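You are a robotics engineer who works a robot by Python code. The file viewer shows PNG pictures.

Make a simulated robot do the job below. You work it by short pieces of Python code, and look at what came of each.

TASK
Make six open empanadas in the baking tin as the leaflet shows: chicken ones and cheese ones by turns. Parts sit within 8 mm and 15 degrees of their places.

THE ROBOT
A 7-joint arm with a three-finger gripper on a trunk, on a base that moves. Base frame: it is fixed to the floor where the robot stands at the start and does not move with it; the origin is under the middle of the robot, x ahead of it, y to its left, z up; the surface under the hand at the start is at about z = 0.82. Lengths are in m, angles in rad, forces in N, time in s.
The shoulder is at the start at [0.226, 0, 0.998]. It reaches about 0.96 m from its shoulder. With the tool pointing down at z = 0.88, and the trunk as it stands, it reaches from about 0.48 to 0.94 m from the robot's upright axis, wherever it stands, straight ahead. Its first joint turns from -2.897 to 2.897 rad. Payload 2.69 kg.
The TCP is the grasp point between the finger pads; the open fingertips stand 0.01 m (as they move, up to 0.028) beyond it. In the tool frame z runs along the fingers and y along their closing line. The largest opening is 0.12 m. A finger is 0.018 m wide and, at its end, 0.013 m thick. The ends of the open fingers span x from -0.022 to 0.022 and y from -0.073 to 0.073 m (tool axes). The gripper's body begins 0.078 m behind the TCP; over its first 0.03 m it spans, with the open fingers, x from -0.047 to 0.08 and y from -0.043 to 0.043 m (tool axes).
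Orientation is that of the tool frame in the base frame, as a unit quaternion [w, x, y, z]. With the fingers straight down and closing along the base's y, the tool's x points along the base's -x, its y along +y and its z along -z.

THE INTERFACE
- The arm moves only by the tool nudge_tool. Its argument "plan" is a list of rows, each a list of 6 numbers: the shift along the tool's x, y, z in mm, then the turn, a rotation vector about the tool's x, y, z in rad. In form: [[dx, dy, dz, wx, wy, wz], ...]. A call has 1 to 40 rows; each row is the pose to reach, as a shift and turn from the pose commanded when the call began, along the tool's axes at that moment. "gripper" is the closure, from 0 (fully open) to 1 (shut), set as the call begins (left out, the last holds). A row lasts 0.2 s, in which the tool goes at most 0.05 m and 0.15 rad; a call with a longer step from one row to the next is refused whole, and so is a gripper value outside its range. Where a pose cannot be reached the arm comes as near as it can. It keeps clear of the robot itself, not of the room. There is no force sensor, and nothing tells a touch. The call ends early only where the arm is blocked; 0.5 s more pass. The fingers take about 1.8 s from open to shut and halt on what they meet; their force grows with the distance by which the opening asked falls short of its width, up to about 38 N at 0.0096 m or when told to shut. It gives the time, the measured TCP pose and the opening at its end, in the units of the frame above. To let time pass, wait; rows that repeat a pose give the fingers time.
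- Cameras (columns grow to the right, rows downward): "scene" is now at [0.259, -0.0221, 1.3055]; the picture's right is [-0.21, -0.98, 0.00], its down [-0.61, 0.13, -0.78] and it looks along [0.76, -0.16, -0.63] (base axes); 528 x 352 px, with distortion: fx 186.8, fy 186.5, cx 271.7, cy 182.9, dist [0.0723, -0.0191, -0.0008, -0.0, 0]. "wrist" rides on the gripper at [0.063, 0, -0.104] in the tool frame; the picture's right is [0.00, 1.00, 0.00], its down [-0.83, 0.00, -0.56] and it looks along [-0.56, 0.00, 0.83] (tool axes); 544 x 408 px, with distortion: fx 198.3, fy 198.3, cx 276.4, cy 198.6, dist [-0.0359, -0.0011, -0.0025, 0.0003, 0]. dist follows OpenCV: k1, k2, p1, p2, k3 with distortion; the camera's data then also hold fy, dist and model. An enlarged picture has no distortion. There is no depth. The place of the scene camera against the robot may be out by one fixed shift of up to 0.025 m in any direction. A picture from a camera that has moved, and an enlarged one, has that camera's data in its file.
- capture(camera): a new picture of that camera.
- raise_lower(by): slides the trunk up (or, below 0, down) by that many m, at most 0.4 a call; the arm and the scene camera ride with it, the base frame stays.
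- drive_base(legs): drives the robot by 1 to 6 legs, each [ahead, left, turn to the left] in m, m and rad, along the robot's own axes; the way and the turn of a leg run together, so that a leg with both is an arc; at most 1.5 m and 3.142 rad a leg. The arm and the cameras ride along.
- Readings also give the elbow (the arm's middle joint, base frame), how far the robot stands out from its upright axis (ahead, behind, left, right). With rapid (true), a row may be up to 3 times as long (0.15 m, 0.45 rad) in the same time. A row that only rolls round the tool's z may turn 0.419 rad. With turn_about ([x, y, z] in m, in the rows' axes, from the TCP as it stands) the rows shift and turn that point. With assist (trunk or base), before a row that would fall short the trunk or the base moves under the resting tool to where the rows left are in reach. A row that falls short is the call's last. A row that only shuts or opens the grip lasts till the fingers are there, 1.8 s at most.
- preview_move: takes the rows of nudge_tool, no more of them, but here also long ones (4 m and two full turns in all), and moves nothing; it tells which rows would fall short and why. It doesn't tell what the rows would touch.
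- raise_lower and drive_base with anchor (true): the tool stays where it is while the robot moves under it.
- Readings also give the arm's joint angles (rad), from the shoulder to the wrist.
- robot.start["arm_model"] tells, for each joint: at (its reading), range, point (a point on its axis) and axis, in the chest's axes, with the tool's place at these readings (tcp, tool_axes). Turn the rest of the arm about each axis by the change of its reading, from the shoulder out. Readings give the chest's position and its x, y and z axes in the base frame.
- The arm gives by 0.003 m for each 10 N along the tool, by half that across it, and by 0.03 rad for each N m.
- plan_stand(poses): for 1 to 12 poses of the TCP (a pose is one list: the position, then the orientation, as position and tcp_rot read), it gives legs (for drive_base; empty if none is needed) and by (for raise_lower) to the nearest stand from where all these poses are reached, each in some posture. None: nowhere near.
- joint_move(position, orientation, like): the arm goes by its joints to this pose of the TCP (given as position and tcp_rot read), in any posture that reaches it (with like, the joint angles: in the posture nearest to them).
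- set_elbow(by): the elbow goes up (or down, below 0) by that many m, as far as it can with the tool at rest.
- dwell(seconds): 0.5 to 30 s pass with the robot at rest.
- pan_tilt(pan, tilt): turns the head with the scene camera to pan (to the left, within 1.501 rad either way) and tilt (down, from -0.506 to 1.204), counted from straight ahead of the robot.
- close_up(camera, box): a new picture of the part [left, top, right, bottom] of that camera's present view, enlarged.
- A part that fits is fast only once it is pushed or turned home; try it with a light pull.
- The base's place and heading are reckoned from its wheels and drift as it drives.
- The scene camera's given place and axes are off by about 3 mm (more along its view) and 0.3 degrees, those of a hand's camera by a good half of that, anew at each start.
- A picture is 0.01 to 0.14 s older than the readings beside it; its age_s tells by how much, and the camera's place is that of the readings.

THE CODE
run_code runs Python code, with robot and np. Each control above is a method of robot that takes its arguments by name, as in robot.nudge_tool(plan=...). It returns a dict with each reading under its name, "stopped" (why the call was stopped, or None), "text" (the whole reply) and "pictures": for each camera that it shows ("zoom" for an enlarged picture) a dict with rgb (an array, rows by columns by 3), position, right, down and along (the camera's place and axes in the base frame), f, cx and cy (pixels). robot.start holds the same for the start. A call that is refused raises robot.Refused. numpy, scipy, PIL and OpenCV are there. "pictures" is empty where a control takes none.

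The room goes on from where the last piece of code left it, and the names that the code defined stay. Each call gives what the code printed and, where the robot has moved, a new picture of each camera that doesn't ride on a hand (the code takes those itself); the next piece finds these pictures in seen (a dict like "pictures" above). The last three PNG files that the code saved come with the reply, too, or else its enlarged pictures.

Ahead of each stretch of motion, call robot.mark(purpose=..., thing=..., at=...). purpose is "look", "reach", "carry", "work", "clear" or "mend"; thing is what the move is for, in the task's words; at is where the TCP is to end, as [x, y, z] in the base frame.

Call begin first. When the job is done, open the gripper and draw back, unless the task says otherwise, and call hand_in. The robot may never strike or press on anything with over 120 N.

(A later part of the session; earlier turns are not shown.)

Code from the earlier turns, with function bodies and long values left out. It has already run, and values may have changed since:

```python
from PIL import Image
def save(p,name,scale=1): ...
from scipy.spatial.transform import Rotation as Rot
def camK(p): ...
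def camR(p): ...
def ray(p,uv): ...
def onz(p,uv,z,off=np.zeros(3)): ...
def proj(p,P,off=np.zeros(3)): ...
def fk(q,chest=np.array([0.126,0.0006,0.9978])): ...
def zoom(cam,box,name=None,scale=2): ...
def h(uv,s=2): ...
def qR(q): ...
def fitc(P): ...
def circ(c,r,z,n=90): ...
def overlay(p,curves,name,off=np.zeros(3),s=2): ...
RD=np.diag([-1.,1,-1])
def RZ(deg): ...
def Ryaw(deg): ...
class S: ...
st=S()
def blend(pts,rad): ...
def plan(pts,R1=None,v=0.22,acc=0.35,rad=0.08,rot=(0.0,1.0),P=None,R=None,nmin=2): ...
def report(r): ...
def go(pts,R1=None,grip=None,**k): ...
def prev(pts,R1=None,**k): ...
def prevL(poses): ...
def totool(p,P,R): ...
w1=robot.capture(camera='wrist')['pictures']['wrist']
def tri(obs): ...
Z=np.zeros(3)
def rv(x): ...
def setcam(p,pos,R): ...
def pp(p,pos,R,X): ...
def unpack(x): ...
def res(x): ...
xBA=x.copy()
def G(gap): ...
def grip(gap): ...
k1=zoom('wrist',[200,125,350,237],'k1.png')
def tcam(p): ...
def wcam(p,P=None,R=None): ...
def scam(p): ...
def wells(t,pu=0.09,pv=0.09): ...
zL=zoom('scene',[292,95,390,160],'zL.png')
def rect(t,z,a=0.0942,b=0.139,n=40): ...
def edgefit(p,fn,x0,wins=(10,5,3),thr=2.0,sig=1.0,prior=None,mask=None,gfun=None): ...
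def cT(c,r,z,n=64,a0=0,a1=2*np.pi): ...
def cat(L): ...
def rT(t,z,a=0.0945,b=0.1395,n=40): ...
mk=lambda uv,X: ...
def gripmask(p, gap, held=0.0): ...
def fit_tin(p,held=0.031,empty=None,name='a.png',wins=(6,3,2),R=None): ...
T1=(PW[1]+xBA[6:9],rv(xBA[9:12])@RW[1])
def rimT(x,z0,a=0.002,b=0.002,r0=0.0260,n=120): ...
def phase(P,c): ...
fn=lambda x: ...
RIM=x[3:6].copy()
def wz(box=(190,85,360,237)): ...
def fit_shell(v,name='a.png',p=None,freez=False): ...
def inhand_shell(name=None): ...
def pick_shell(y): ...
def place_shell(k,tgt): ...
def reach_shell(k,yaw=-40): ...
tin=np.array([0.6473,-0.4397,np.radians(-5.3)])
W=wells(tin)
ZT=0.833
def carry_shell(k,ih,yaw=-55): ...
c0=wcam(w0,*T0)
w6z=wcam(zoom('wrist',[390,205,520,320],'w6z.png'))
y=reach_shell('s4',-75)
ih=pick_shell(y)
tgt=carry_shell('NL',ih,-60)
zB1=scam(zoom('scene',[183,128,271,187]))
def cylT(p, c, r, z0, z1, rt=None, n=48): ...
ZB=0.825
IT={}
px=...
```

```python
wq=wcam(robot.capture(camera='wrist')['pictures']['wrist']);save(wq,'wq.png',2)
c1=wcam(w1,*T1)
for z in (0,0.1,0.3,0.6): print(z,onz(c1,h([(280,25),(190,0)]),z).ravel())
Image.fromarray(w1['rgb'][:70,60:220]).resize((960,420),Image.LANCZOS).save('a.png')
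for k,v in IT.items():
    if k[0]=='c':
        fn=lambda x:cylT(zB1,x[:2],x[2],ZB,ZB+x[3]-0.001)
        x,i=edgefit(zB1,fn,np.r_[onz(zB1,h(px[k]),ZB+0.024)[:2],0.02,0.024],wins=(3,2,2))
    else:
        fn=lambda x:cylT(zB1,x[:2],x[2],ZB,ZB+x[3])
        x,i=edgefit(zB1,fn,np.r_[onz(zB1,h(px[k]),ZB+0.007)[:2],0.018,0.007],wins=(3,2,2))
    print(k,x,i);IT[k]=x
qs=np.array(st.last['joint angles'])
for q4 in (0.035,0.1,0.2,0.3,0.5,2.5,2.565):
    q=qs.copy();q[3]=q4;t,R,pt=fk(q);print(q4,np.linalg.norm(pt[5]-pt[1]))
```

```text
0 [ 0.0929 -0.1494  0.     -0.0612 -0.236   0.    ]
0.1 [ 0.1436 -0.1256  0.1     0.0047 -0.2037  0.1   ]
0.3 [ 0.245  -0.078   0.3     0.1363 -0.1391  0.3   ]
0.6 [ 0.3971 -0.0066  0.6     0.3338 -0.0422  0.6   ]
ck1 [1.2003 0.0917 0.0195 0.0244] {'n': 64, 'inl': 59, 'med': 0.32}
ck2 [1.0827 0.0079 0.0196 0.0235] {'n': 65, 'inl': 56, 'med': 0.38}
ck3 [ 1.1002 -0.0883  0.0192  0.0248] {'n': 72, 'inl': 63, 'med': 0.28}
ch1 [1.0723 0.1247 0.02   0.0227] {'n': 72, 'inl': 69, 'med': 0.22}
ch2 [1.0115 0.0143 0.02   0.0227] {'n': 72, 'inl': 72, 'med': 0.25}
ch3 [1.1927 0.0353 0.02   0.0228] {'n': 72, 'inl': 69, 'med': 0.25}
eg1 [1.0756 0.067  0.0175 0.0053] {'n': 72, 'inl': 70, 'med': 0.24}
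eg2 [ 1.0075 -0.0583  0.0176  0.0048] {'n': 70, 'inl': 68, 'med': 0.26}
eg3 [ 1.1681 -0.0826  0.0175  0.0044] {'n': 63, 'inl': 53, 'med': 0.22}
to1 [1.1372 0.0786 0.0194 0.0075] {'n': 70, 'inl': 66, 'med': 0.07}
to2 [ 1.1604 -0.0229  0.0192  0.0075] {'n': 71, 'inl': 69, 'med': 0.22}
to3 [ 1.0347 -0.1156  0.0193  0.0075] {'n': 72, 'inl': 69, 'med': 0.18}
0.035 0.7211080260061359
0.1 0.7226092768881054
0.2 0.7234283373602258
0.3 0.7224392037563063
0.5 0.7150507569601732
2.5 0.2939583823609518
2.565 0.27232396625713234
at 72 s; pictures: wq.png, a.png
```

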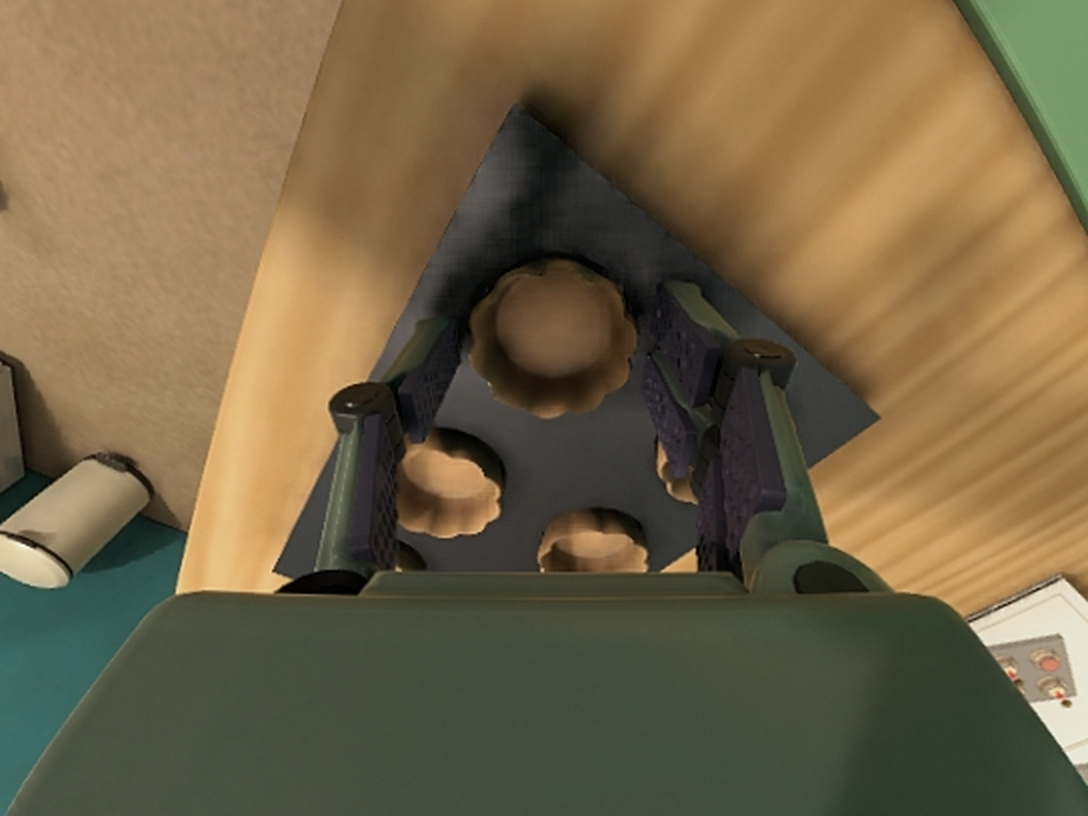

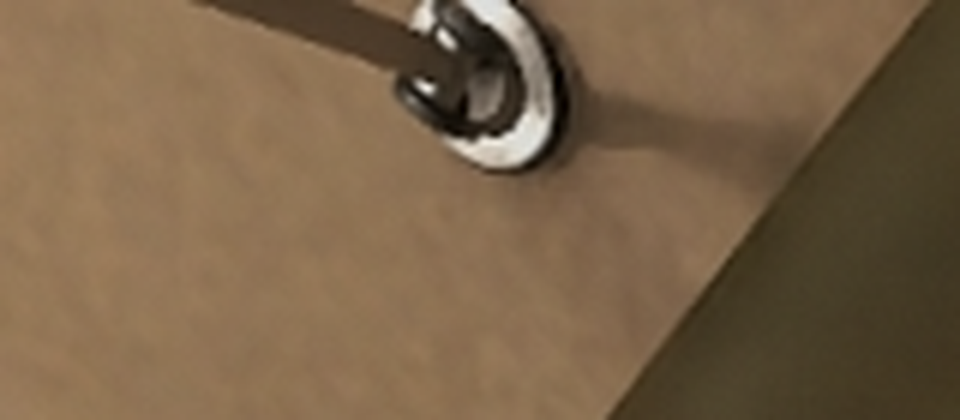

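```python
print(st.last['text']);print(onz(wq,h([(0,195),(110,465),(15,370)]),0.0))
robot.mark(purpose='look',thing='room between the base and the table',at=list(st.P))
r=robot.pan_tilt(pan=-0.5,tilt=1.1);print(r['text'])
sD=robot.capture(camera='scene')['pictures']['scene'];save(sD,'sD.png',2)
print({k:v for k,v in sD.items() if k!='rgb'})
```

```text
clock: 72.1
position: [0.6119, -0.3487, 0.8646]
tcp_rot: [-0.003, 0.501, 0.865, 0.0]
finger_gap: 0.0685
joint angles: [1.595, 1.733, -1.456, 1.693, -1.393, 1.667, -1.976]
elbow: [0.2506, -0.3559, 1.0594]
joints allow a turn about the tool's z of: [3.316, -1.047]
trunk travel left (down, up): [-0.575, 0.038]
robot x, y, heading: [0.0008, -0.0006, 0.001]
stands out: [0.668, 0.306, 0.306, 0.428]
chest position: [0.1251, 0.0002, 0.9973]
chest axes: [[1.0, 0.0, 0.0], [0.0, 1.0, 0.0], [0.0, 0.0, 1.0]]
head pan, tilt: [-0.211, 0.675]
[[-0.5217 -1.0209  0.    ]
 [-0.3037 -1.8968  0.    ]
 [-0.567  -1.602   0.    ]]
clock: 73.4
position: [0.6118, -0.3487, 0.8647]
tcp_rot: [-0.003, 0.501, 0.865, 0.0]
finger_gap: 0.0685
joint angles: [1.595, 1.733, -1.456, 1.693, -1.393, 1.667, -1.976]
elbow: [0.2506, -0.3559, 1.0594]
trunk travel left (down, up): [-0.575, 0.038]
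robot x, y, heading: [0.0008, -0.0006, 0.001]
stands out: [0.668, 0.306, 0.306, 0.428]
chest position: [0.1251, 0.0002, 0.9973]
chest axes: [[1.0, 0.0, 0.0], [0.0, 1.0, 0.0], [0.0, 0.0, 1.0]]
head pan, tilt: [-0.501, 1.1]
{'position': array([ 0.2214, -0.0357,  1.2663]), 'right': array([-0.4798, -0.8774,  0.    ]), 'down': array([-0.7818,  0.4275, -0.4539]), 'along': array([ 0.3983, -0.2178, -0.891 ]), 'f': 186.8, 'cx': 271.7, 'cy': 182.9, 'fy': 186.5, 'dist': array([ 0.0723, -0.0191, -0.0008, -0.    ,  0.    ]), 'model': 'radial', 'age_s': 0.036}
at 73 s; pictures: scene, sD.png
```

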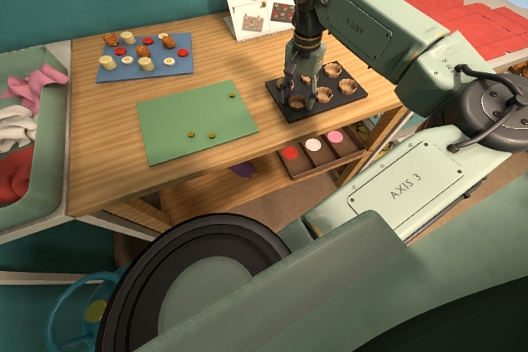

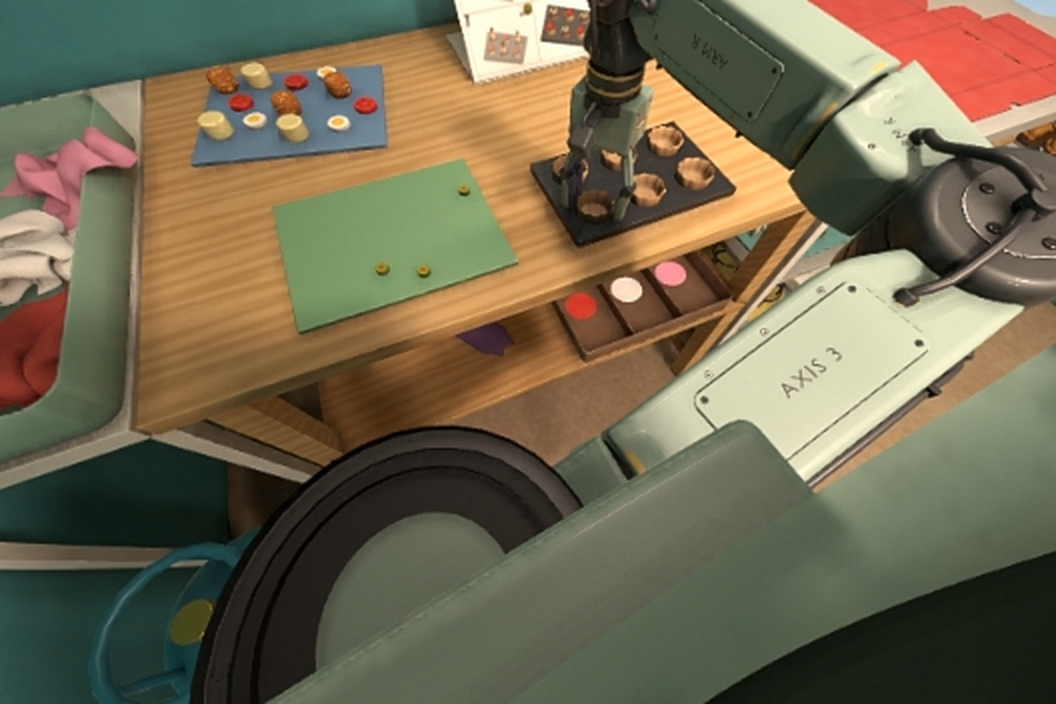

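```python
pz=zoom('wrist',[40,0,500,300]);c=wcam(pz,np.array([0.6113,-0.3467,0.888]),Ryaw(-60))
print(onz(c,h([(350,3),(335,0),(368,0)]),0.0),onz(c1,h([(280,25),(295,55),(310,30)]),0.0))
print(tri([(c,h((350,3)),Z),(c1,h((290,50)),Z)]))
a=np.linspace(0,2*np.pi,120)
overlay(c1,[np.c_[0.306*np.cos(a),0.306*np.sin(a),0*a+z][np.cos(a)>-0.2] for z in (0.0,0.3)],'a.png')
overlay(c0,[np.c_[0.306*np.cos(a),0.306*np.sin(a),0*a+z][np.cos(a)>0.3] for z in (0.0,0.3)],'b.png')
import os;print(os.listdir('.'))
```

```text
[[ 0.1334 -0.1861 -0.    ]
 [ 0.1125 -0.1947 -0.    ]
 [ 0.1567 -0.169   0.    ]] [[ 0.0929 -0.1494  0.    ]
 [ 0.1384 -0.1723  0.    ]
 [ 0.1411 -0.1152  0.    ]]
(array([ 0.1126, -0.1817, -0.038 ]), [3.36, 3.36])
['k1.png', 'kS.png', 'now.json', 'h3.png', 'k3.png', '.link', 's0.png', 'k4.png', 'w2.png', 'fR0.png', 'zD.png', 'zF.png', 'h4.png', '.new', 'wq.png', 'a.png', 'zC.png', 'h1.png', 'w6.png', '.mark', 'c.png', 'z0.png', 'zA.png', 'sD.png', '.shown', 's2.png', 'w6z.png', 'z1.png', 'h2.png', 's1.png', 'zS.png', 'zBb.png', 'zI.png', 'zT.png', 'printed.txt', 'zB.png', 'zG.png', 'zL.png', 'w5.png', 'zH.png', 'w0.png', 'zU.png', 'zE.png', 'pics', 'g2.png', 'z2.png', 'g1.png', 'k2.png', 'fL0.png', 'w1.png', 'b.png']
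at 73 s; pictures: a.png, b.png
```

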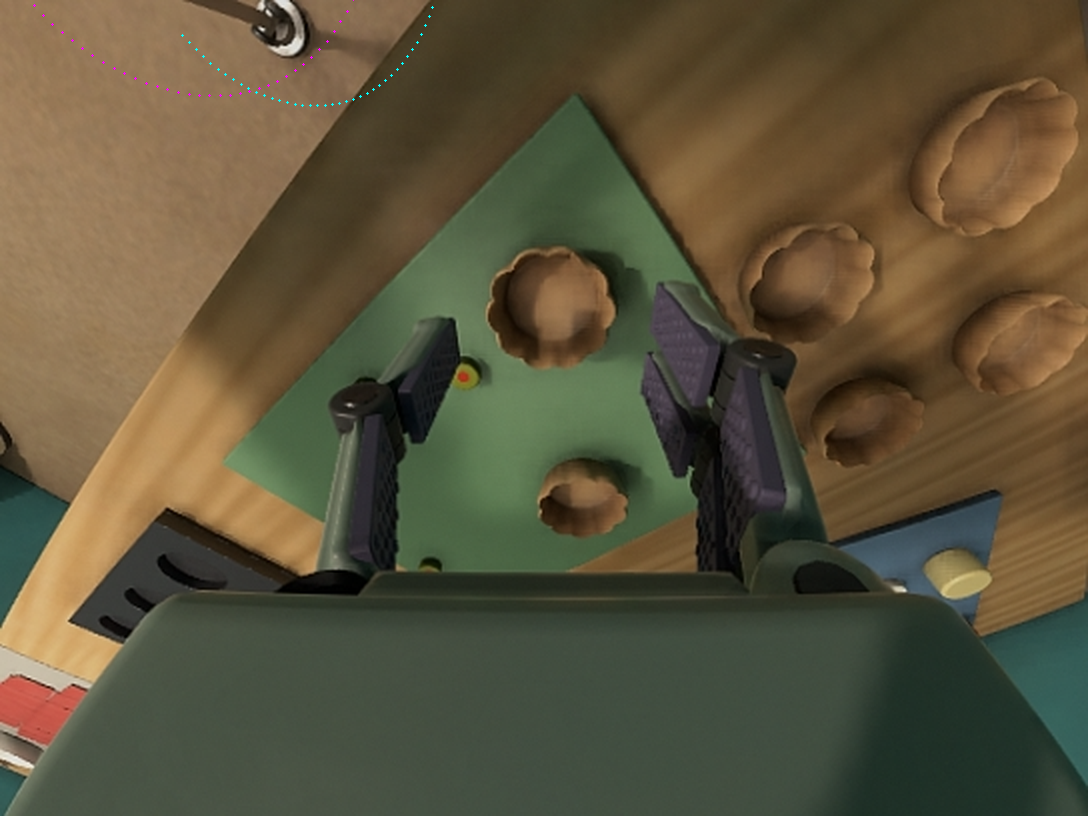

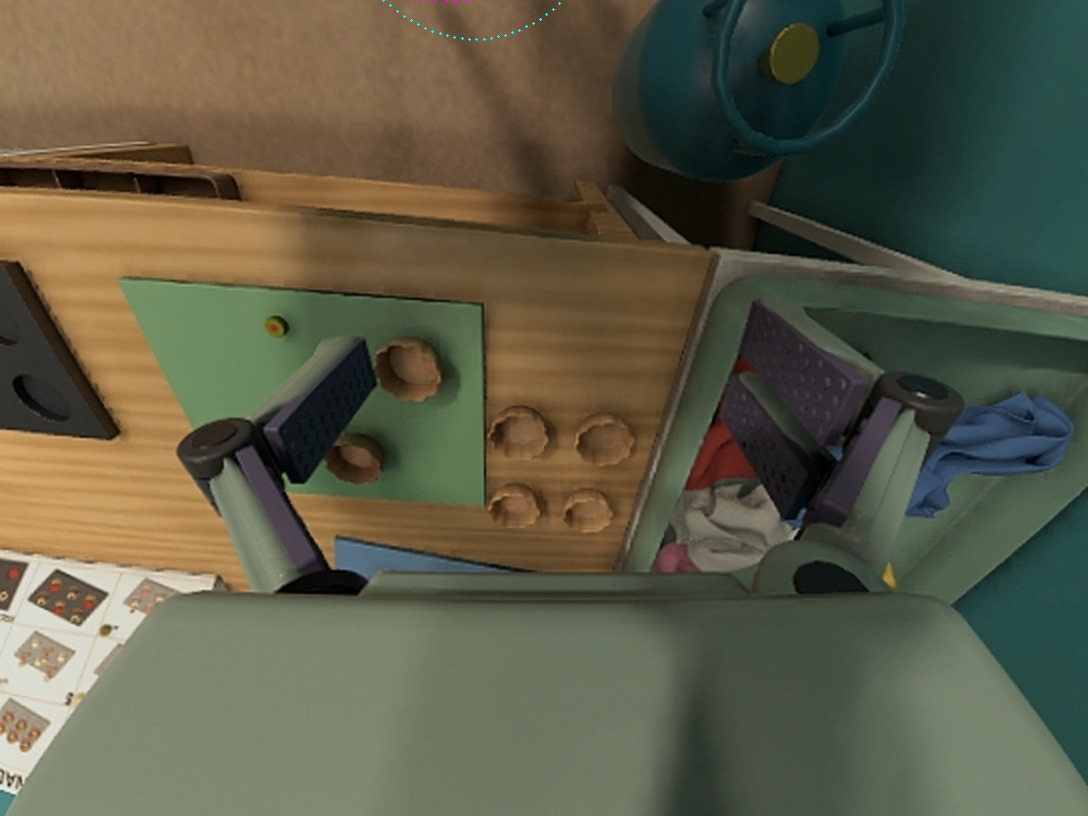

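```python
def lean(R,az,deg):
    # fingers point outward along azimuth az by deg
    ax=np.array([np.sin(np.radians(az)),-np.cos(np.radians(az)),0]);return rv(ax*np.radians(deg))@R
print(lean(RD,0,10)[:,2])
def rel(p,R,b,dz=0.036):
    M=RZ(-b[2]);return (M@(np.array(p)-[b[0],b[1],dz])+[0.0008,-0.0006,0],M@R)
b=(0.222,0.02,0)
for yaw in (-60,-100):
    R=Ryaw(yaw)
    seq=[([0.83,-0.35,0.98],R)]+[(np.r_[W[k],z],R) for k in('FL','NL','NM','NR','FR') for z in (0.93,0.878,0.93)]
    prevL([rel(p,R,b) for p,R in seq])
for k,yaw,ln in (('ck3',-60,0),('ck1',-30,9),('ck1',-30,11),('ch3',-30,7),('ch3',-30,9),('eg3',-30,0),('eg3',-30,3),('to2',-30,0)):
    R=lean(Ryaw(yaw),0,ln);v=IT[k];z=0.868 if k[0]=='c' else 0.854
    tip=np.r_[v[:2],z]-(R[:,2]-[0,0,-1])*0.025
    print(k,ln,end=': ');prevL([rel(p,R,b) for p,R in [([0.83,-0.35,0.98],Ryaw(-60)),(tip+[-0.05,0,0.06],R),(tip+[0,0,0.03],R),(tip,R)]])
```

```text
[ 0.1736  0.     -0.9848]
would fall short: row 5, 6, 7, 8 (row 5: the arm would meet the robot's body; short by 0.023 m and 0.0 rad; another posture of the arm reaches the last pose; with assist the robot looks for a place from which the rows are in reach)
would fall short: row 5, 6, 7, 8, 9, 10, 11, 12, 13 (row 5: the arm would meet the robot's body; short by 0.042 m and 0.0 rad; another posture of the arm reaches the last pose; with assist the robot looks for a place from which the rows are in reach)
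ck3 0: every row is in reach
ck1 9: every row is in reach
ck1 11: every row is in reach
ch3 7: every row is in reach
ch3 9: every row is in reach
eg3 0: would fall short: row 3, 4 (row 3: the arm is stretched; short by 0.012 m and 0.0 rad; no clear posture reaches the last pose from here; it does with the base 0.1 m ahead and 0.0 to the left; it does with the tool turned by [0.14, -0.506, 0.0] rad about the base axes; with assist the robot looks for a place from which the rows are in reach)
eg3 3: every row is in reach
to2 0: every row is in reach
at 73 s; pictures: scene
```

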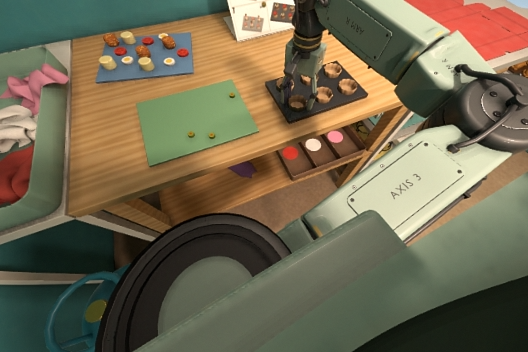

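```python
import re
def prevq(poses):
    rows=[list(np.r_[(np.array(p)-st.P)@st.R*1000,Rot.from_matrix(st.R.T@R).as_rotvec()]) for p,R in poses]
    t=robot.preview_move(plan=rows)['text']
    if t.startswith('every'): return 'ok'
    m=re.search(r'\(row (\d+): ([^;]*); short by ([\d.]+)',t);return (m.group(1)+':'+m.group(2)[-9:]+':'+m.group(3)) if m else t
for hd in (0,-8,-15,-22):
  for by in (-0.04,0.02):
    b=(0.222+0.09*(by-0.02),by,hd);sh=np.array(b[:2])+0.226*np.array([np.cos(np.radians(hd)),np.sin(np.radians(hd))])
    R=Ryaw(-70);out=[]
    for k in('NL','NM','NR'):
        out.append(prevq([rel(p,R,b) for p in [[0.83,-0.25,0.96],np.r_[W[k],0.94],np.r_[W[k],0.877],np.r_[W[k],0.93]]]))
    print(np.round(b,3),out,{k:round(float(np.linalg.norm(IT[k][:2]-sh)),3) for k in('ck1','ch3','eg3','to2','to1')})
```

```text
[ 0.217 -0.04   0.   ] ["2:ot's body:0.01", "2:ot's body:0.02", 'ok'] {'ck1': 0.769, 'ch3': 0.754, 'eg3': 0.727, 'to2': 0.718, 'to1': 0.705}
[0.222 0.02  0.   ] ["2:ot's body:0.02", "2:ot's body:0.009", 'ok'] {'ck1': 0.756, 'ch3': 0.745, 'eg3': 0.727, 'to2': 0.714, 'to1': 0.692}
[ 0.217 -0.04  -8.   ] ['ok', 'ok', 'ok'] {'ck1': 0.777, 'ch3': 0.76, 'eg3': 0.728, 'to2': 0.722, 'to1': 0.713}
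[ 0.222  0.02  -8.   ] ['ok', 'ok', 'ok'] {'ck1': 0.762, 'ch3': 0.748, 'eg3': 0.726, 'to2': 0.715, 'to1': 0.697}
[  0.217  -0.04  -15.   ] ['ok', 'ok', 'ok'] {'ck1': 0.789, 'ch3': 0.77, 'eg3': 0.733, 'to2': 0.729, 'to1': 0.724}
[  0.222   0.02  -15.   ] ['ok', 'ok', 'ok'] {'ck1': 0.771, 'ch3': 0.756, 'eg3': 0.729, 'to2': 0.72, 'to1': 0.707}
[  0.217  -0.04  -22.   ] ['ok', 'ok', 'ok'] {'ck1': 0.804, 'ch3': 0.783, 'eg3': 0.743, 'to2': 0.741, 'to1': 0.74}
[  0.222   0.02  -22.   ] ['ok', 'ok', 'ok'] {'ck1': 0.785, 'ch3': 0.768, 'eg3': 0.737, 'to2': 0.73, 'to1': 0.72}
at 73 s; pictures: scene
```

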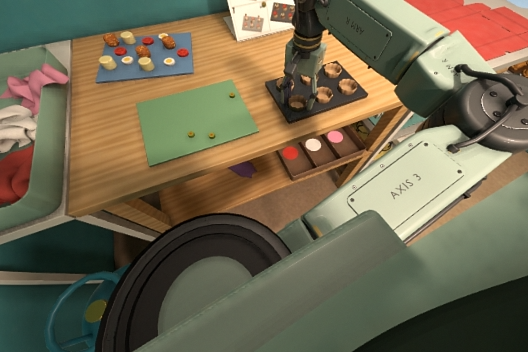

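```python
def rectT(c,yaw,a,b,z,n=40): return rT(np.r_[c[0],c[1],yaw],z,a,b,n)
gc=np.array([[0.6068,0.1095],[0.5814,-0.1969],[0.8543,0.0889]]);
green=np.r_[(gc[1]+gc[2])/2,np.arctan2(*(gc[2]-gc[0])[::-1])];GA=np.linalg.norm(gc[2]-gc[0])/2;GB=np.linalg.norm(gc[1]-gc[0])/2
bc=np.array([[1.0115,0.1803],[0.9245,-0.1158],[1.1612,-0.1845]])
blue=np.r_[(bc[0]+bc[2])/2,np.arctan2(*(bc[2]-bc[1])[::-1])];print(green,GA,GB,blue,np.linalg.norm(bc[2]-bc[1])/2,np.linalg.norm(bc[0]-bc[1])/2)
pD=zoom('scene',[85,20,380,175]);save(pD,'pD.png',2)
c=scam(pD)
overlay(c,[rT(green,0.825,GA,GB)[0],rT(blue,0.825,GA,GB)[0],rT(tin,ZT,0.095,0.14)[0]]+[np.r_[v[:2],ZB+v[3]] for v in IT.values()],'a.png')
print('valve',tri([(c0,h((795,53)),Z),(scam(sD),h((195,620)),Z)]))
print('leaflet',onz(scam(zL),h([(71,632),(952,580)]),0.819))
Pb=onz(c0,h([(612,100),(616,130),(635,160),(680,178),(730,180),(614,70)]),0.03);print(Pb,fitc(Pb))
```

```text
[ 0.7178 -0.054  -0.083 ] 0.12417790665009615 0.15372550211334488 [ 1.0863 -0.0021 -0.2825] 0.12323410648030846 0.15430830340587637
valve (array([0.4035, 0.4406, 0.5656]), [2.93, 2.93])
leaflet [[ 1.0268 -0.3283  0.819 ]
 [ 0.9866 -0.7476  0.819 ]]
[[0.419  0.3031 0.03  ]
 [0.477  0.3171 0.03  ]
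 [0.5384 0.3686 0.03  ]
 [0.5762 0.4852 0.03  ]
 [0.5787 0.6119 0.03  ]
 [0.3641 0.3033 0.03  ]] [0.3741 0.5174 0.2185 0.0072]
at 73 s; pictures: pD.png, a.png
```

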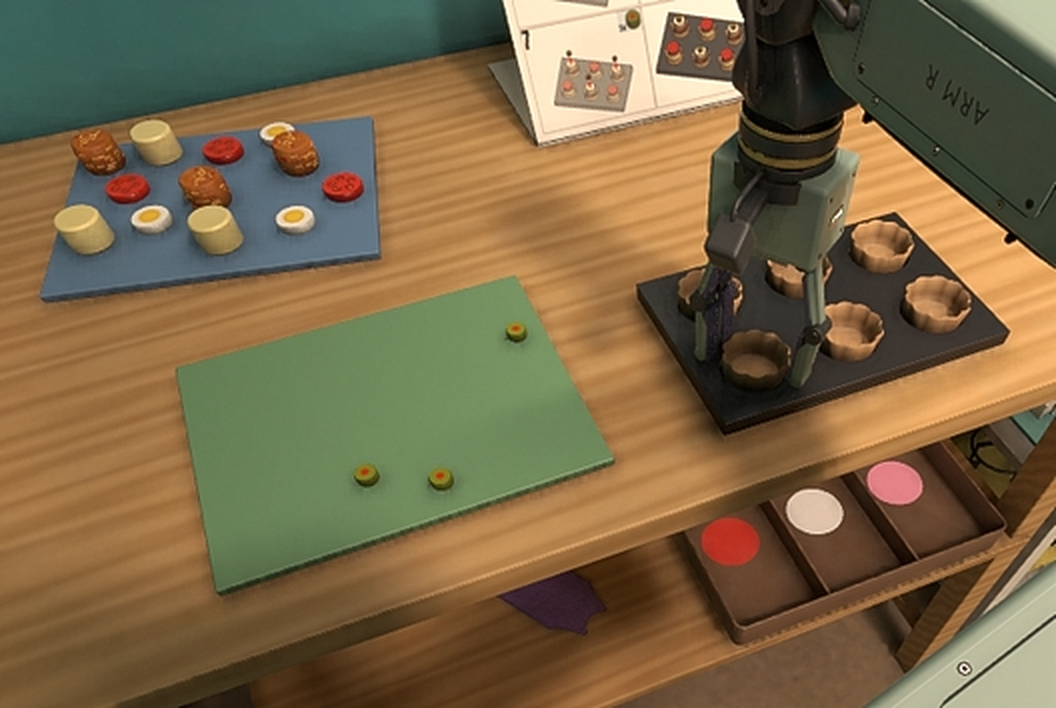

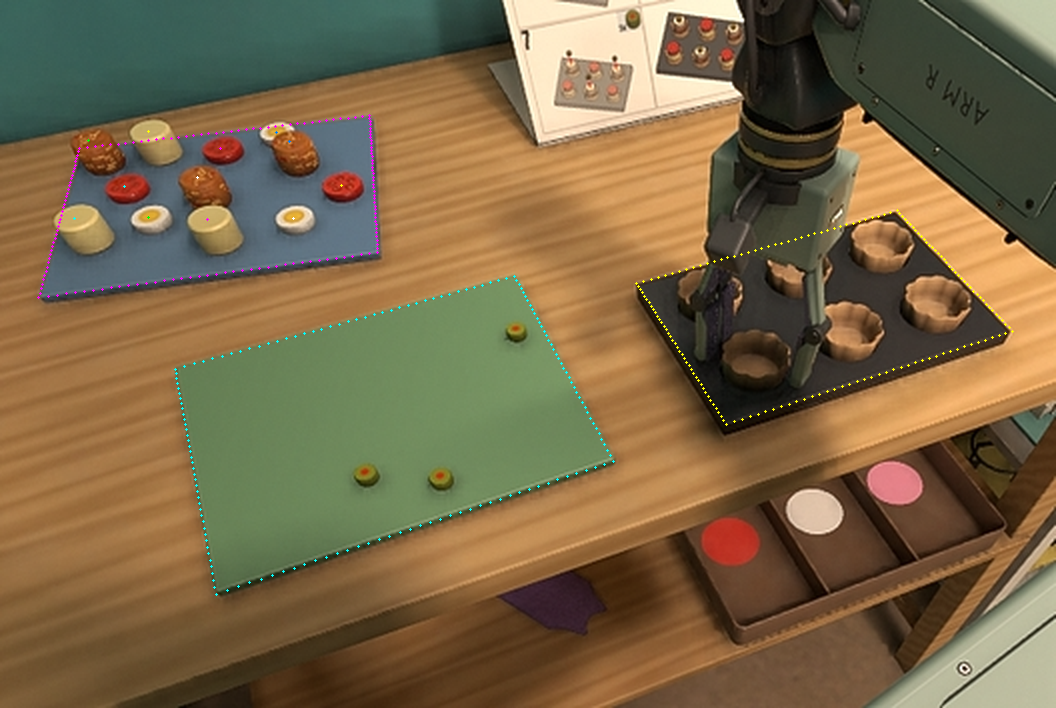

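```python
for b in [(0.226,-0.01,-8),(0.232,-0.01,-7),(0.232,-0.015,-6),(0.226,-0.01,-10)]:
    R=Ryaw(-70);out=[]
    for k in('NL','NM','NR'):
        out.append(prevq([rel(p,R,b,0.035) for p in [[0.83,-0.25,0.96],np.r_[W[k],0.95],np.r_[W[k],0.877],np.r_[W[k],0.95]]]))
    sh=np.array(b[:2])+0.226*np.array([np.cos(np.radians(b[2])),np.sin(np.radians(b[2]))])
    print(b,out,{k:round(float(np.linalg.norm(IT[k][:2]-sh)),3) for k in('ck1','ch3','eg3','to2','to1')})
```

```text
(0.226, -0.01, -8) ['ok', 'ok', 'ok'] {'ck1': 0.762, 'ch3': 0.747, 'eg3': 0.719, 'to2': 0.711, 'to1': 0.698}
(0.232, -0.01, -7) ['ok', 'ok', 'ok'] {'ck1': 0.755, 'ch3': 0.74, 'eg3': 0.713, 'to2': 0.704, 'to1': 0.691}
(0.232, -0.015, -6) ['ok', 'ok', 'ok'] {'ck1': 0.755, 'ch3': 0.74, 'eg3': 0.713, 'to2': 0.704, 'to1': 0.69}
(0.226, -0.01, -10) ['ok', 'ok', 'ok'] {'ck1': 0.765, 'ch3': 0.749, 'eg3': 0.72, 'to2': 0.712, 'to1': 0.7}
at 73 s; pictures: scene
```

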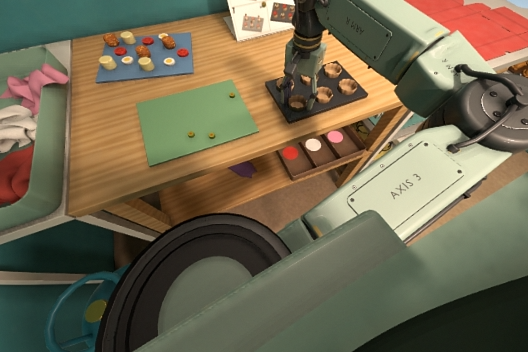

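```python
robot.mark(purpose='clear',thing='pastry shell',at=[st.P[0],st.P[1],st.P[2]+0.035])
r=robot.raise_lower(by=0.035);st.P=st.P+[0,0,0.035];report(r)
assert r['position'][2]>0.893
b0=np.array(r['robot x, y, heading'])
robot.mark(purpose='reach',thing='chicken filling',at=[1.10,-0.088,0.868])
r=robot.drive_base(legs=[[0.2275,0.002,-0.122]]);print(r['text'])
b1=np.array(r['robot x, y, heading'])
def ride(b0,b1):
    M=RZ(np.degrees(b1[2]-b0[2]));st.P=M@(st.P-[b0[0],b0[1],0])+[b1[0],b1[1],0];st.R=M@st.R
ride(b0,b1);report(r)
wq=robot.capture(camera='wrist')['pictures']['wrist'];save(wq,'wq.png',2)
sD=robot.capture(camera='scene')['pictures']['scene'];save(sD,'sD.png',2)
```

```text
t 74.5 stop None P [ 0.6116 -0.3469  0.8974] err mm [-0.0175 -0.0209 -1.4   ] rot err [ 0.003   0.0052 -0.0028] gap 0.0685 
  q [1.595, 1.735, -1.454, 1.693, -1.389, 1.669, -1.976] elbow [0.2567, -0.3551, 1.0919] chest [0.1252, 0.0004, 1.0299]
clock: 76.5
position: [0.7844, -0.4353, 0.8976]
tcp_rot: [-0.002, 0.555, 0.832, 0.0]
finger_gap: 0.0685
joint angles: [1.595, 1.735, -1.454, 1.691, -1.389, 1.669, -1.976]
elbow: [0.425, -0.3961, 1.0945]
trunk travel left (down, up): [-0.607, 0.006]
robot x, y, heading: [0.2263, -0.0103, -0.124]
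stands out: [0.669, 0.306, 0.306, 0.428]
chest position: [0.346, -0.0271, 1.0306]
chest axes: [[0.992, -0.126, -0.0004], [0.126, 0.992, 0.0001], [0.0004, -0.0002, 1.0]]
head pan, tilt: [-0.501, 1.1]
t 76.5 stop None P [ 0.7844 -0.4353  0.8976] err mm [-4.7794 -5.2692 -1.2   ] rot err [ 0.0022  0.0033 -0.0044] gap 0.0685 
  q [1.595, 1.735, -1.454, 1.691, -1.389, 1.669, -1.976] elbow [0.425, -0.3961, 1.0945] chest [0.346, -0.0271, 1.0306]
at 76 s; pictures: scene, wq.png, sD.png
```

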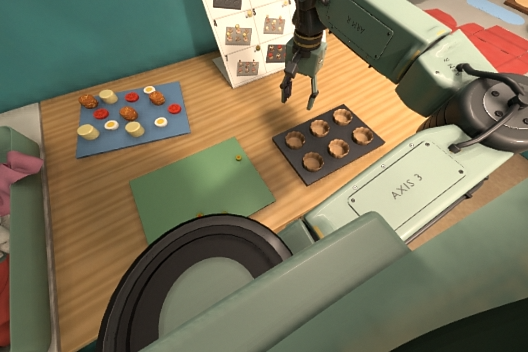

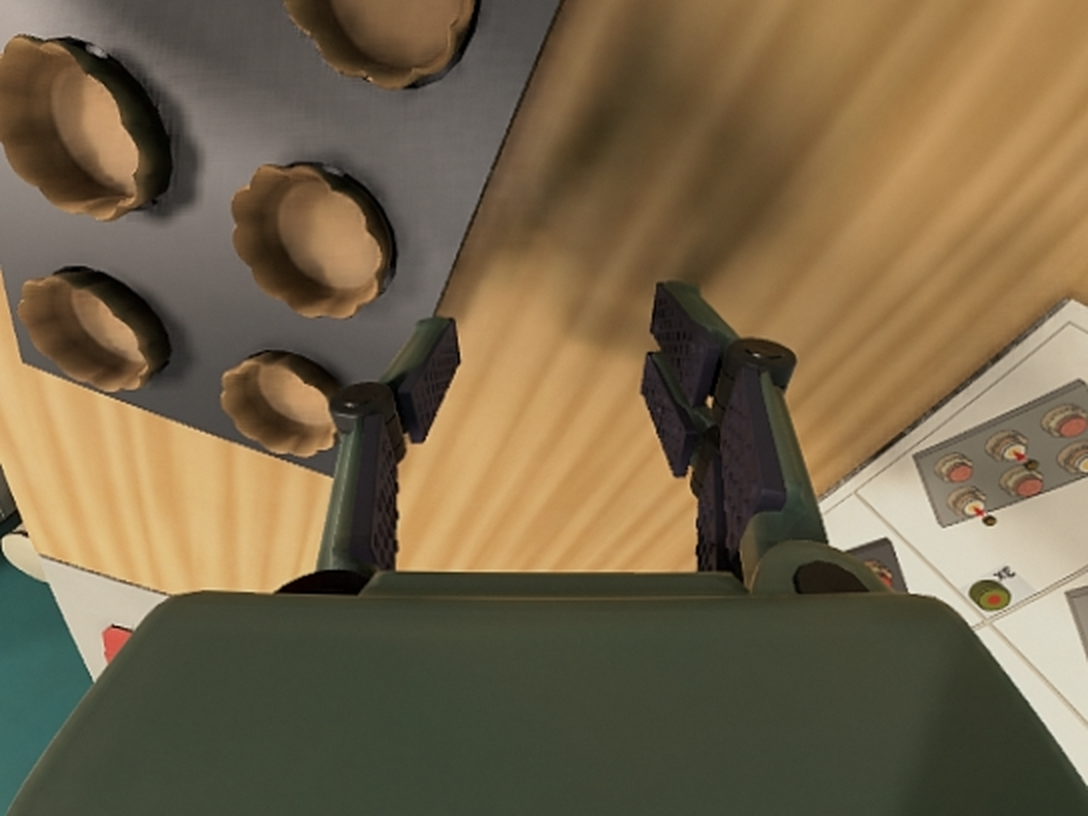

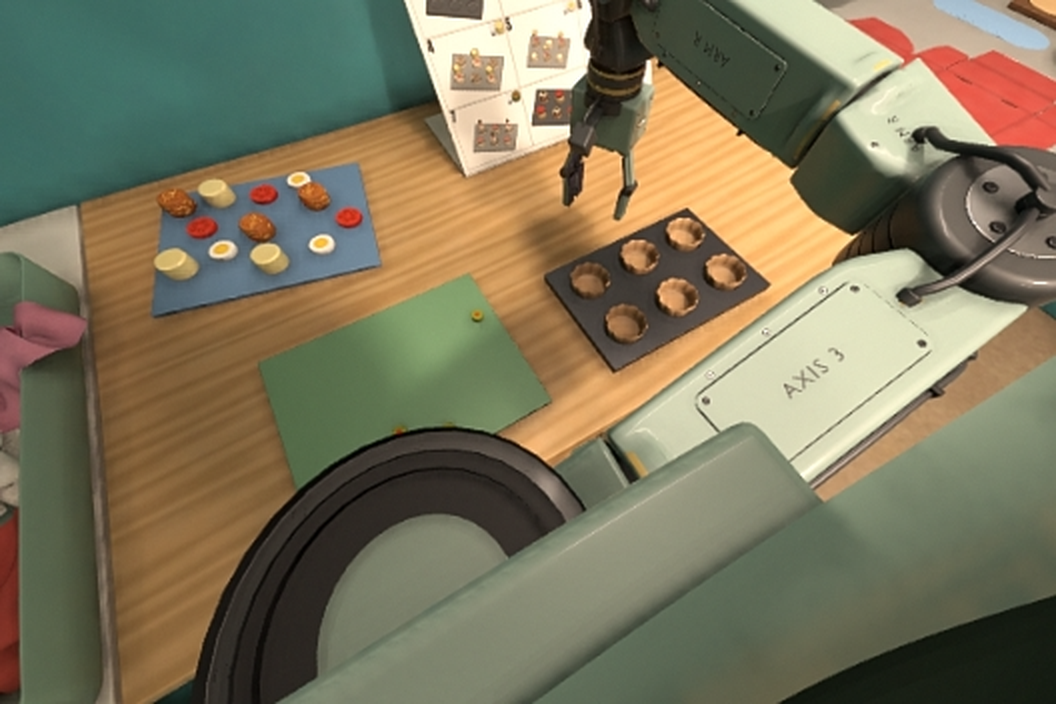

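```python
st.P=np.array([0.7846,-0.4335,0.8982]);st.R=Ryaw(-60+np.degrees(-0.126))
p=zoom('wrist',[0,0,330,260]);empty=[]
x=fit_tin(p,held=0,empty=[],wins=(10,5,3,2),name=None)
c=wcam(p);SEAT={};cur=[rT(x[:3],x[3],0.095,0.14)[0]]
for k in('FM','NM','NR','FR'):
    w=wells(x[:3])[k];best=None
    for ph in (0,0.16,0.32,0.48):
        y,i=edgefit(c,lambda y:rimT(y,x[3]+0.0155,*RIM),np.r_[w,ph],wins=(6,3,2),mask=gripmask(p,0.068))
        if best is None or i['inl']>best[1]['inl']:best=(y,i)
    y,i=edgefit(c,lambda y:rimT(y,y[3],*RIM),np.r_[best[0],x[3]+0.0155],wins=(2,2),mask=gripmask(p,0.068));print(k,(y[:2]-w)*1000,y[3]-x[3],i);cur.append(rimT(y,y[3],*RIM)[0])
overlay(c,cur,'a.png')
SOFF=RZ(-7.2)@xBA[18:21];SROT=rv(RZ(-7.2)@xBA[21:24])
pD=zoom('scene',[70,70,400,250]);c=scam(pD)
cur=[]
for nm,t,z,a,b in(('green',green,0.825,GA,GB),('blue',blue,0.825,GA,GB),('tin',tin,ZT,0.095,0.14)):
    y,i=edgefit(c,lambda y:rT(y,z,a,b),t,wins=(8,4,2));print(nm,y,y-t,i);cur.append(rT(y,z,a,b)[0])
overlay(c,cur,'b.png')
pB=zoom('scene',[72,76,196,160],'pB.png')
```

```text
tin [ 0.6425 -0.4419 -0.0907  0.8313] -5.2 {'n': 101, 'inl': 101, 'med': 0.23}
FM [-0.4781  0.1891] 0.015475736724134936 {'n': 117, 'inl': 111, 'med': 0.24}
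NM [ 0.4418 -0.0625] 0.015188550488300034 {'n': 120, 'inl': 117, 'med': 0.22}
NR [1.0826 0.5707] 0.01584282613057919 {'n': 113, 'inl': 93, 'med': 0.2}
FR [1.1975 3.7599] 0.017162344417428255 {'n': 77, 'inl': 66, 'med': 0.3}
green [ 0.7156 -0.0573 -0.0865] [-0.0022 -0.0033 -0.0034] {'n': 139, 'inl': 130, 'med': 0.24}
blue [ 1.0824 -0.0071 -0.2907] [-0.0039 -0.005  -0.0082] {'n': 154, 'inl': 139, 'med': 0.26}
tin [ 0.6393 -0.436  -0.094 ] [-0.008   0.0037 -0.0015] {'n': 160, 'inl': 96, 'med': 0.63}
at 76 s; pictures: a.png, b.png, pB.png
```

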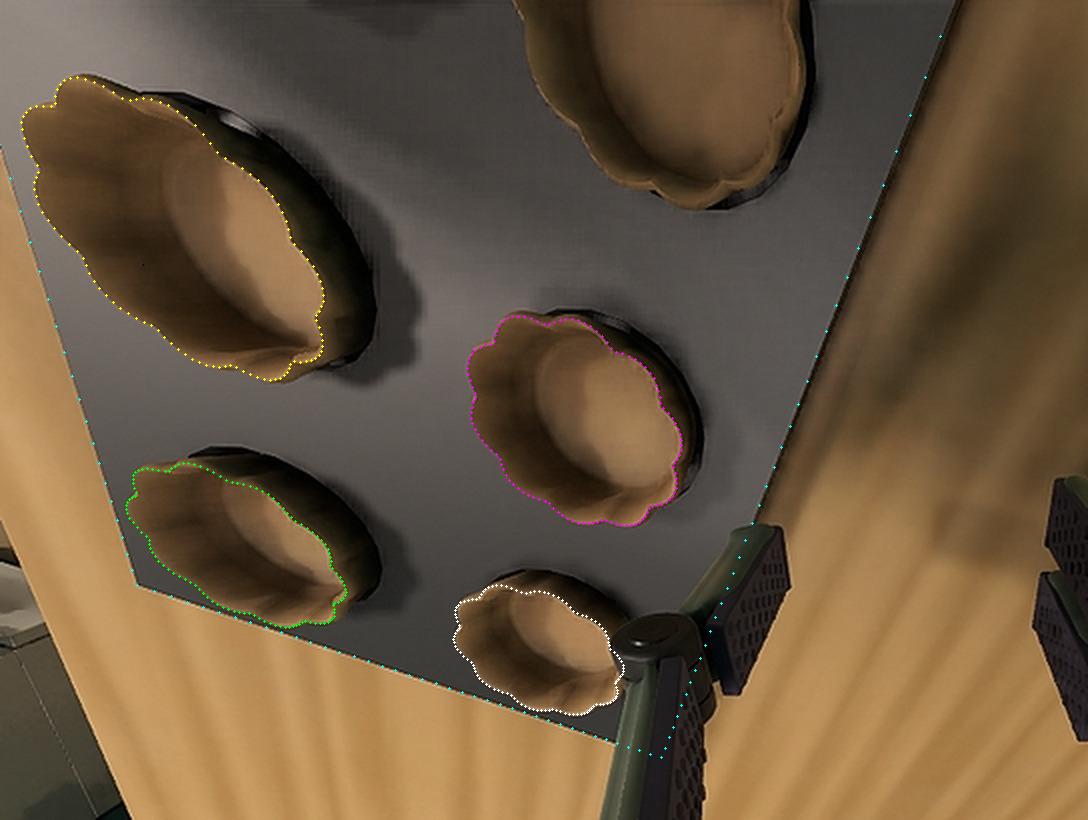

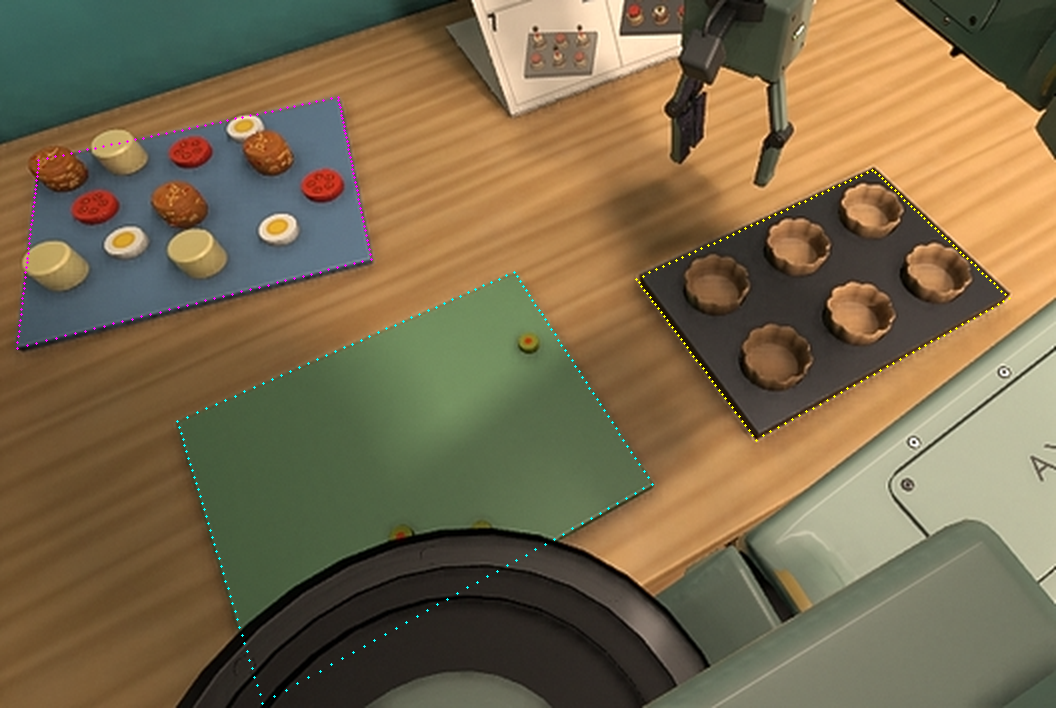

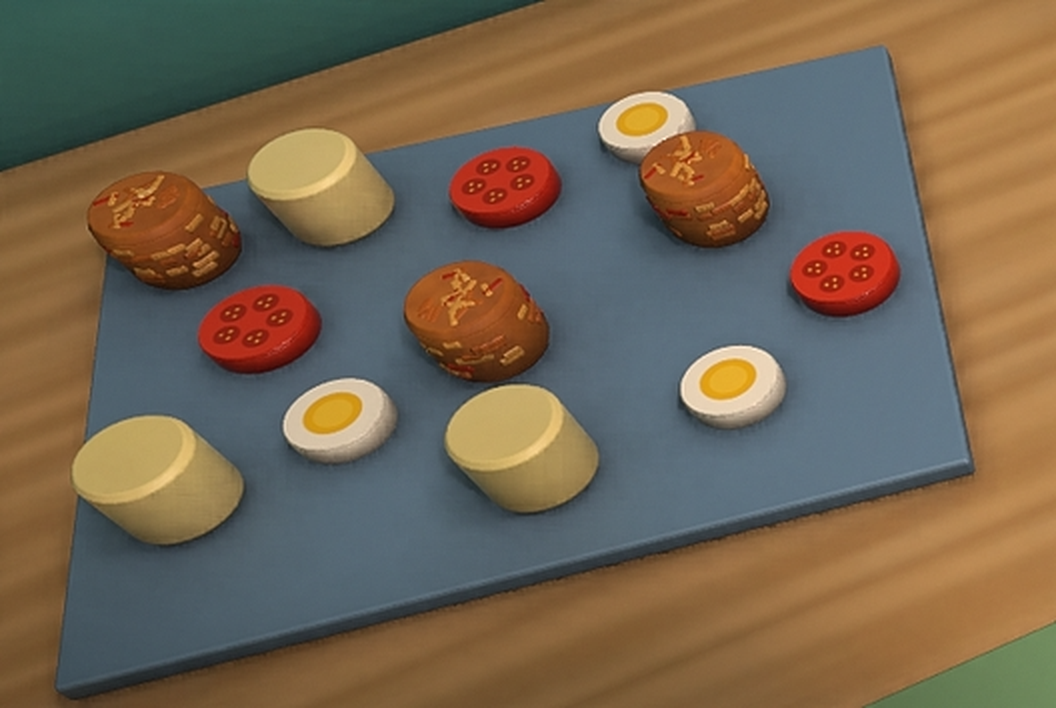

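```python
tin=np.array([0.6427,-0.4419,np.radians(-5.2)]);W=wells(tin);ZT=0.832
fl=[(345,270),(352,350),(380,410),(450,465),(560,487),(680,455),(735,405)]
for z in (0.030,0.033,0.036,0.039): print(z-0.0152,fitc(onz(tcam(k1),h(fl),z)))
cB=scam(pB)
px={'ck1':(143,203),'ck2':(462,298),'ck3':(695,166),'ch1':(134,459),'ch2':(503,427),'ch3':(303,164),'eg1':(332,412),'eg2':(728,378),'eg3':(642,118),'to1':(254,320),'to2':(500,178),'to3':(841,266)}
cur=[]
for k,uv in px.items():
    hh=0.023 if k[0]=='c' else 0.007
    x0=np.r_[onz(cB,h(uv),ZB+hh)[:2],0.02 if k[0]=='c' else 0.018,hh]
    fn=lambda x:cylT(cB,x[:2],x[2],ZB,ZB+x[3])
    x,i=edgefit(cB,fn,x0,wins=(3,2,2));print(k,x,i,'was',IT[k][:2]+[-0.0035,-0.004]);IT[k]=x;cur.append(fn(x)[0])
overlay(cB,cur,'a.png')
```

```text
0.014799999999999999 [0.0014 0.0001 0.022  0.0002]
0.017800000000000003 [0.     0.0001 0.0225 0.0002]
0.0208 [-0.0014  0.0001  0.0229  0.0002]
0.0238 [-0.0027  0.0001  0.0234  0.0003]
ck1 [1.1984 0.0862 0.0197 0.0234] {'n': 72, 'inl': 62, 'med': 0.42} was [1.1968 0.0877]
ck2 [1.0786 0.0031 0.0196 0.0229] {'n': 66, 'inl': 62, 'med': 0.37} was [1.0792 0.0039]
ck3 [ 1.0973 -0.0936  0.0192  0.0235] {'n': 72, 'inl': 61, 'med': 0.39} was [ 1.0967 -0.0923]
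ch1 [1.0691 0.1201 0.02   0.0218] {'n': 72, 'inl': 69, 'med': 0.24} was [1.0688 0.1207]
ch2 [1.0078 0.0098 0.02   0.0219] {'n': 72, 'inl': 72, 'med': 0.23} was [1.008  0.0103]
ch3 [1.1896 0.0301 0.02   0.0217] {'n': 72, 'inl': 71, 'med': 0.24} was [1.1892 0.0313]
eg1 [1.0715 0.0621 0.0175 0.0059] {'n': 72, 'inl': 71, 'med': 0.23} was [1.0721 0.063 ]
eg2 [ 1.0036 -0.0627  0.0176  0.0048] {'n': 70, 'inl': 64, 'med': 0.26} was [ 1.004  -0.0623]
eg3 [ 1.1632 -0.088   0.0176  0.0048] {'n': 65, 'inl': 57, 'med': 0.26} was [ 1.1646 -0.0866]
to1 [1.1347 0.0734 0.0193 0.0076] {'n': 70, 'inl': 68, 'med': 0.13} was [1.1337 0.0746]
to2 [ 1.1577 -0.0283  0.0193  0.0076] {'n': 72, 'inl': 70, 'med': 0.17} was [ 1.1569 -0.0269]
to3 [ 1.0316 -0.1206  0.0193  0.0075] {'n': 72, 'inl': 69, 'med': 0.16} was [ 1.0312 -0.1196]
at 76 s; pictures: a.png
```

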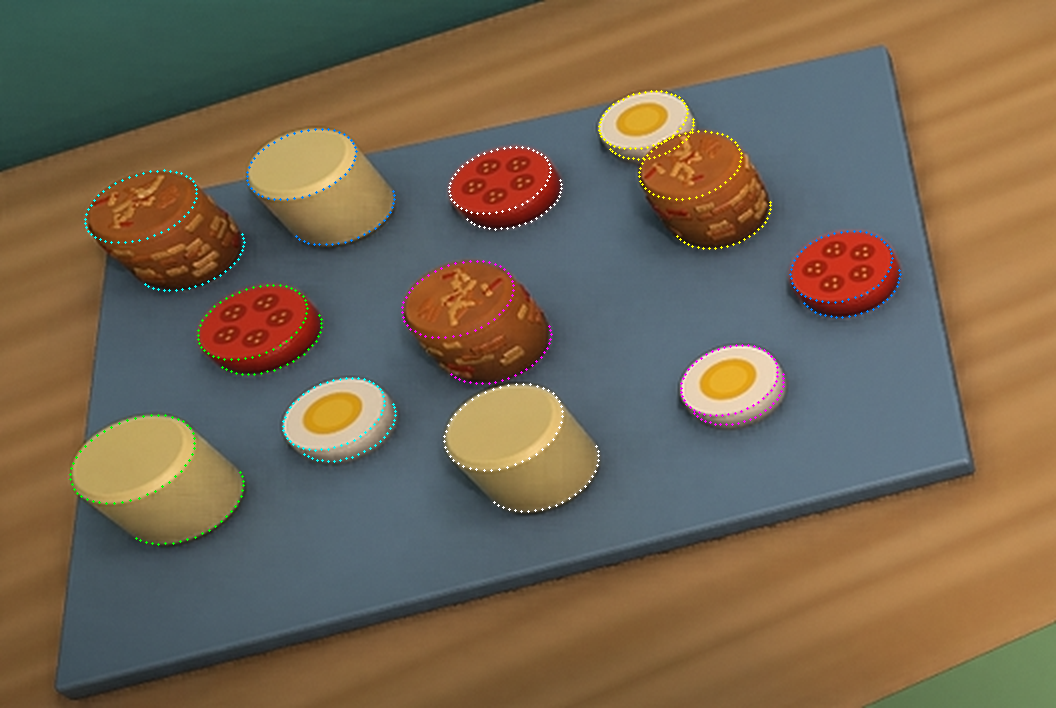

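```python
from scipy.spatial import ConvexHull
PROF={'ck':[(0.0180,0.0),(0.0196,0.004),(0.0203,0.010),(0.0200,0.018),(0.0193,0.024),(0.0175,0.026)],
      'ch':[(0.018,0),(0.02,0.002),(0.02,0.024),(0.018,0.026)],
      'to':[(0.0185,0),(0.0195,0.001),(0.0195,0.007),(0.0185,0.008)],
      'eg':[(0.016,0),(0.0177,0.003),(0.0177,0.007),(0.017,0.008)],
      'ol':[(0.007,0),(0.008,0.001),(0.008,0.008),(0.007,0.009)]}
def silfit(c,kind,x0,free=(0,1),wins=(10,5,3,2),mask=None,up=1,name=None,Rr=np.eye(3),prior=None,extra=[]):
    # x = centre of the base (3), scale of radius; up=-1 for the tool frame
    th=np.linspace(0,2*np.pi,96,endpoint=False);pr=np.array(PROF[kind])
    B=np.array([[r*np.cos(t),r*np.sin(t),up*z] for r,z in pr for t in th]);Tn=np.array([[-np.sin(t),np.cos(t),0] for r,z in pr for t in th])@Rr.T
    x=np.r_[x0[:3],x0[3] if len(x0)>3 else 1.0].astype(float);free=list(free)
    for w in wins:
        idx=ConvexHull(proj(c,(B*[x[3],x[3],1])@Rr.T+x[:3])).vertices
        def fn(y):
            xx=x.copy();xx[free]=y;return (B[idx]*[xx[3],xx[3],1])@Rr.T+xx[:3],Tn[idx]
        y,i=edgefit(c,fn,x[free],wins=(w,),mask=mask);x[free]=y
    if name: overlay(c,[fn(y)[0]]+extra,name)
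    return x,i
VIA=np.array([0.90,-0.205])
def reach_item(k,yaw,gap,zh,ln=0,az=0,ztr=0.94,via=True):
    v=IT[k];R=lean(Ryaw(yaw),az,ln);hp=np.r_[v[:2],zh]-(R[:,2]-[0,0,-1])*0.025
    nm={'ck':'chicken filling','ch':'cheese filling','eg':'egg slice','to':'tomato slice','ol':'olive'}[k[:2]]
    robot.mark(purpose='reach',thing=nm,at=[hp[0],hp[1],zh-0.03])
    pts=[[st.P[0],st.P[1],ztr]]+([[VIA[0],VIA[1],ztr]] if via else [])+[[hp[0]-0.008,hp[1],ztr-0.005],hp]
    go(pts,R,grip=None if gap is None else G(gap),rad=0.11)
v=IT['ck3'];R=Ryaw(-60)
robot.mark(purpose='reach',thing='chicken filling',at=[v[0],v[1],0.871])
go([[0.88,-0.21,0.935],[v[0]-0.005,v[1],0.935],[v[0],v[1],0.90]],R,grip=G(0.054),rad=0.12)
p=wz();c=wcam(p);m=gripmask(p,0.054)
print(silfit(c,'ck',np.r_[v[:2],ZB],mask=m,name='a.png'));print(silfit(c,'ck',np.r_[v[:2],ZB],free=(0,1,2),mask=m))
pw=zoom('wrist',[30,0,520,300],'b.png');hov1=(wcam(p),wcam(pw))
```

```text
t 79.7 stop None P [ 1.0969 -0.097   0.9012] err mm [-0.4318 -3.4269  1.2   ] rot err [ 0.004   0.0069 -0.0045] gap 0.0544 
  q [0.469, 1.768, -1.599, 1.007, -1.384, 1.658, -1.672] elbow [0.7581, -0.2108, 1.0988] chest [0.3463, -0.027, 1.0307]
(array([ 1.0954, -0.0898,  0.825 ,  1.    ]), {'n': 91, 'inl': 68, 'med': 0.57})
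(array([ 1.0961, -0.093 ,  0.8188,  1.    ]), {'n': 86, 'inl': 66, 'med': 0.46})
at 80 s; pictures: scene, a.png, b.png
```

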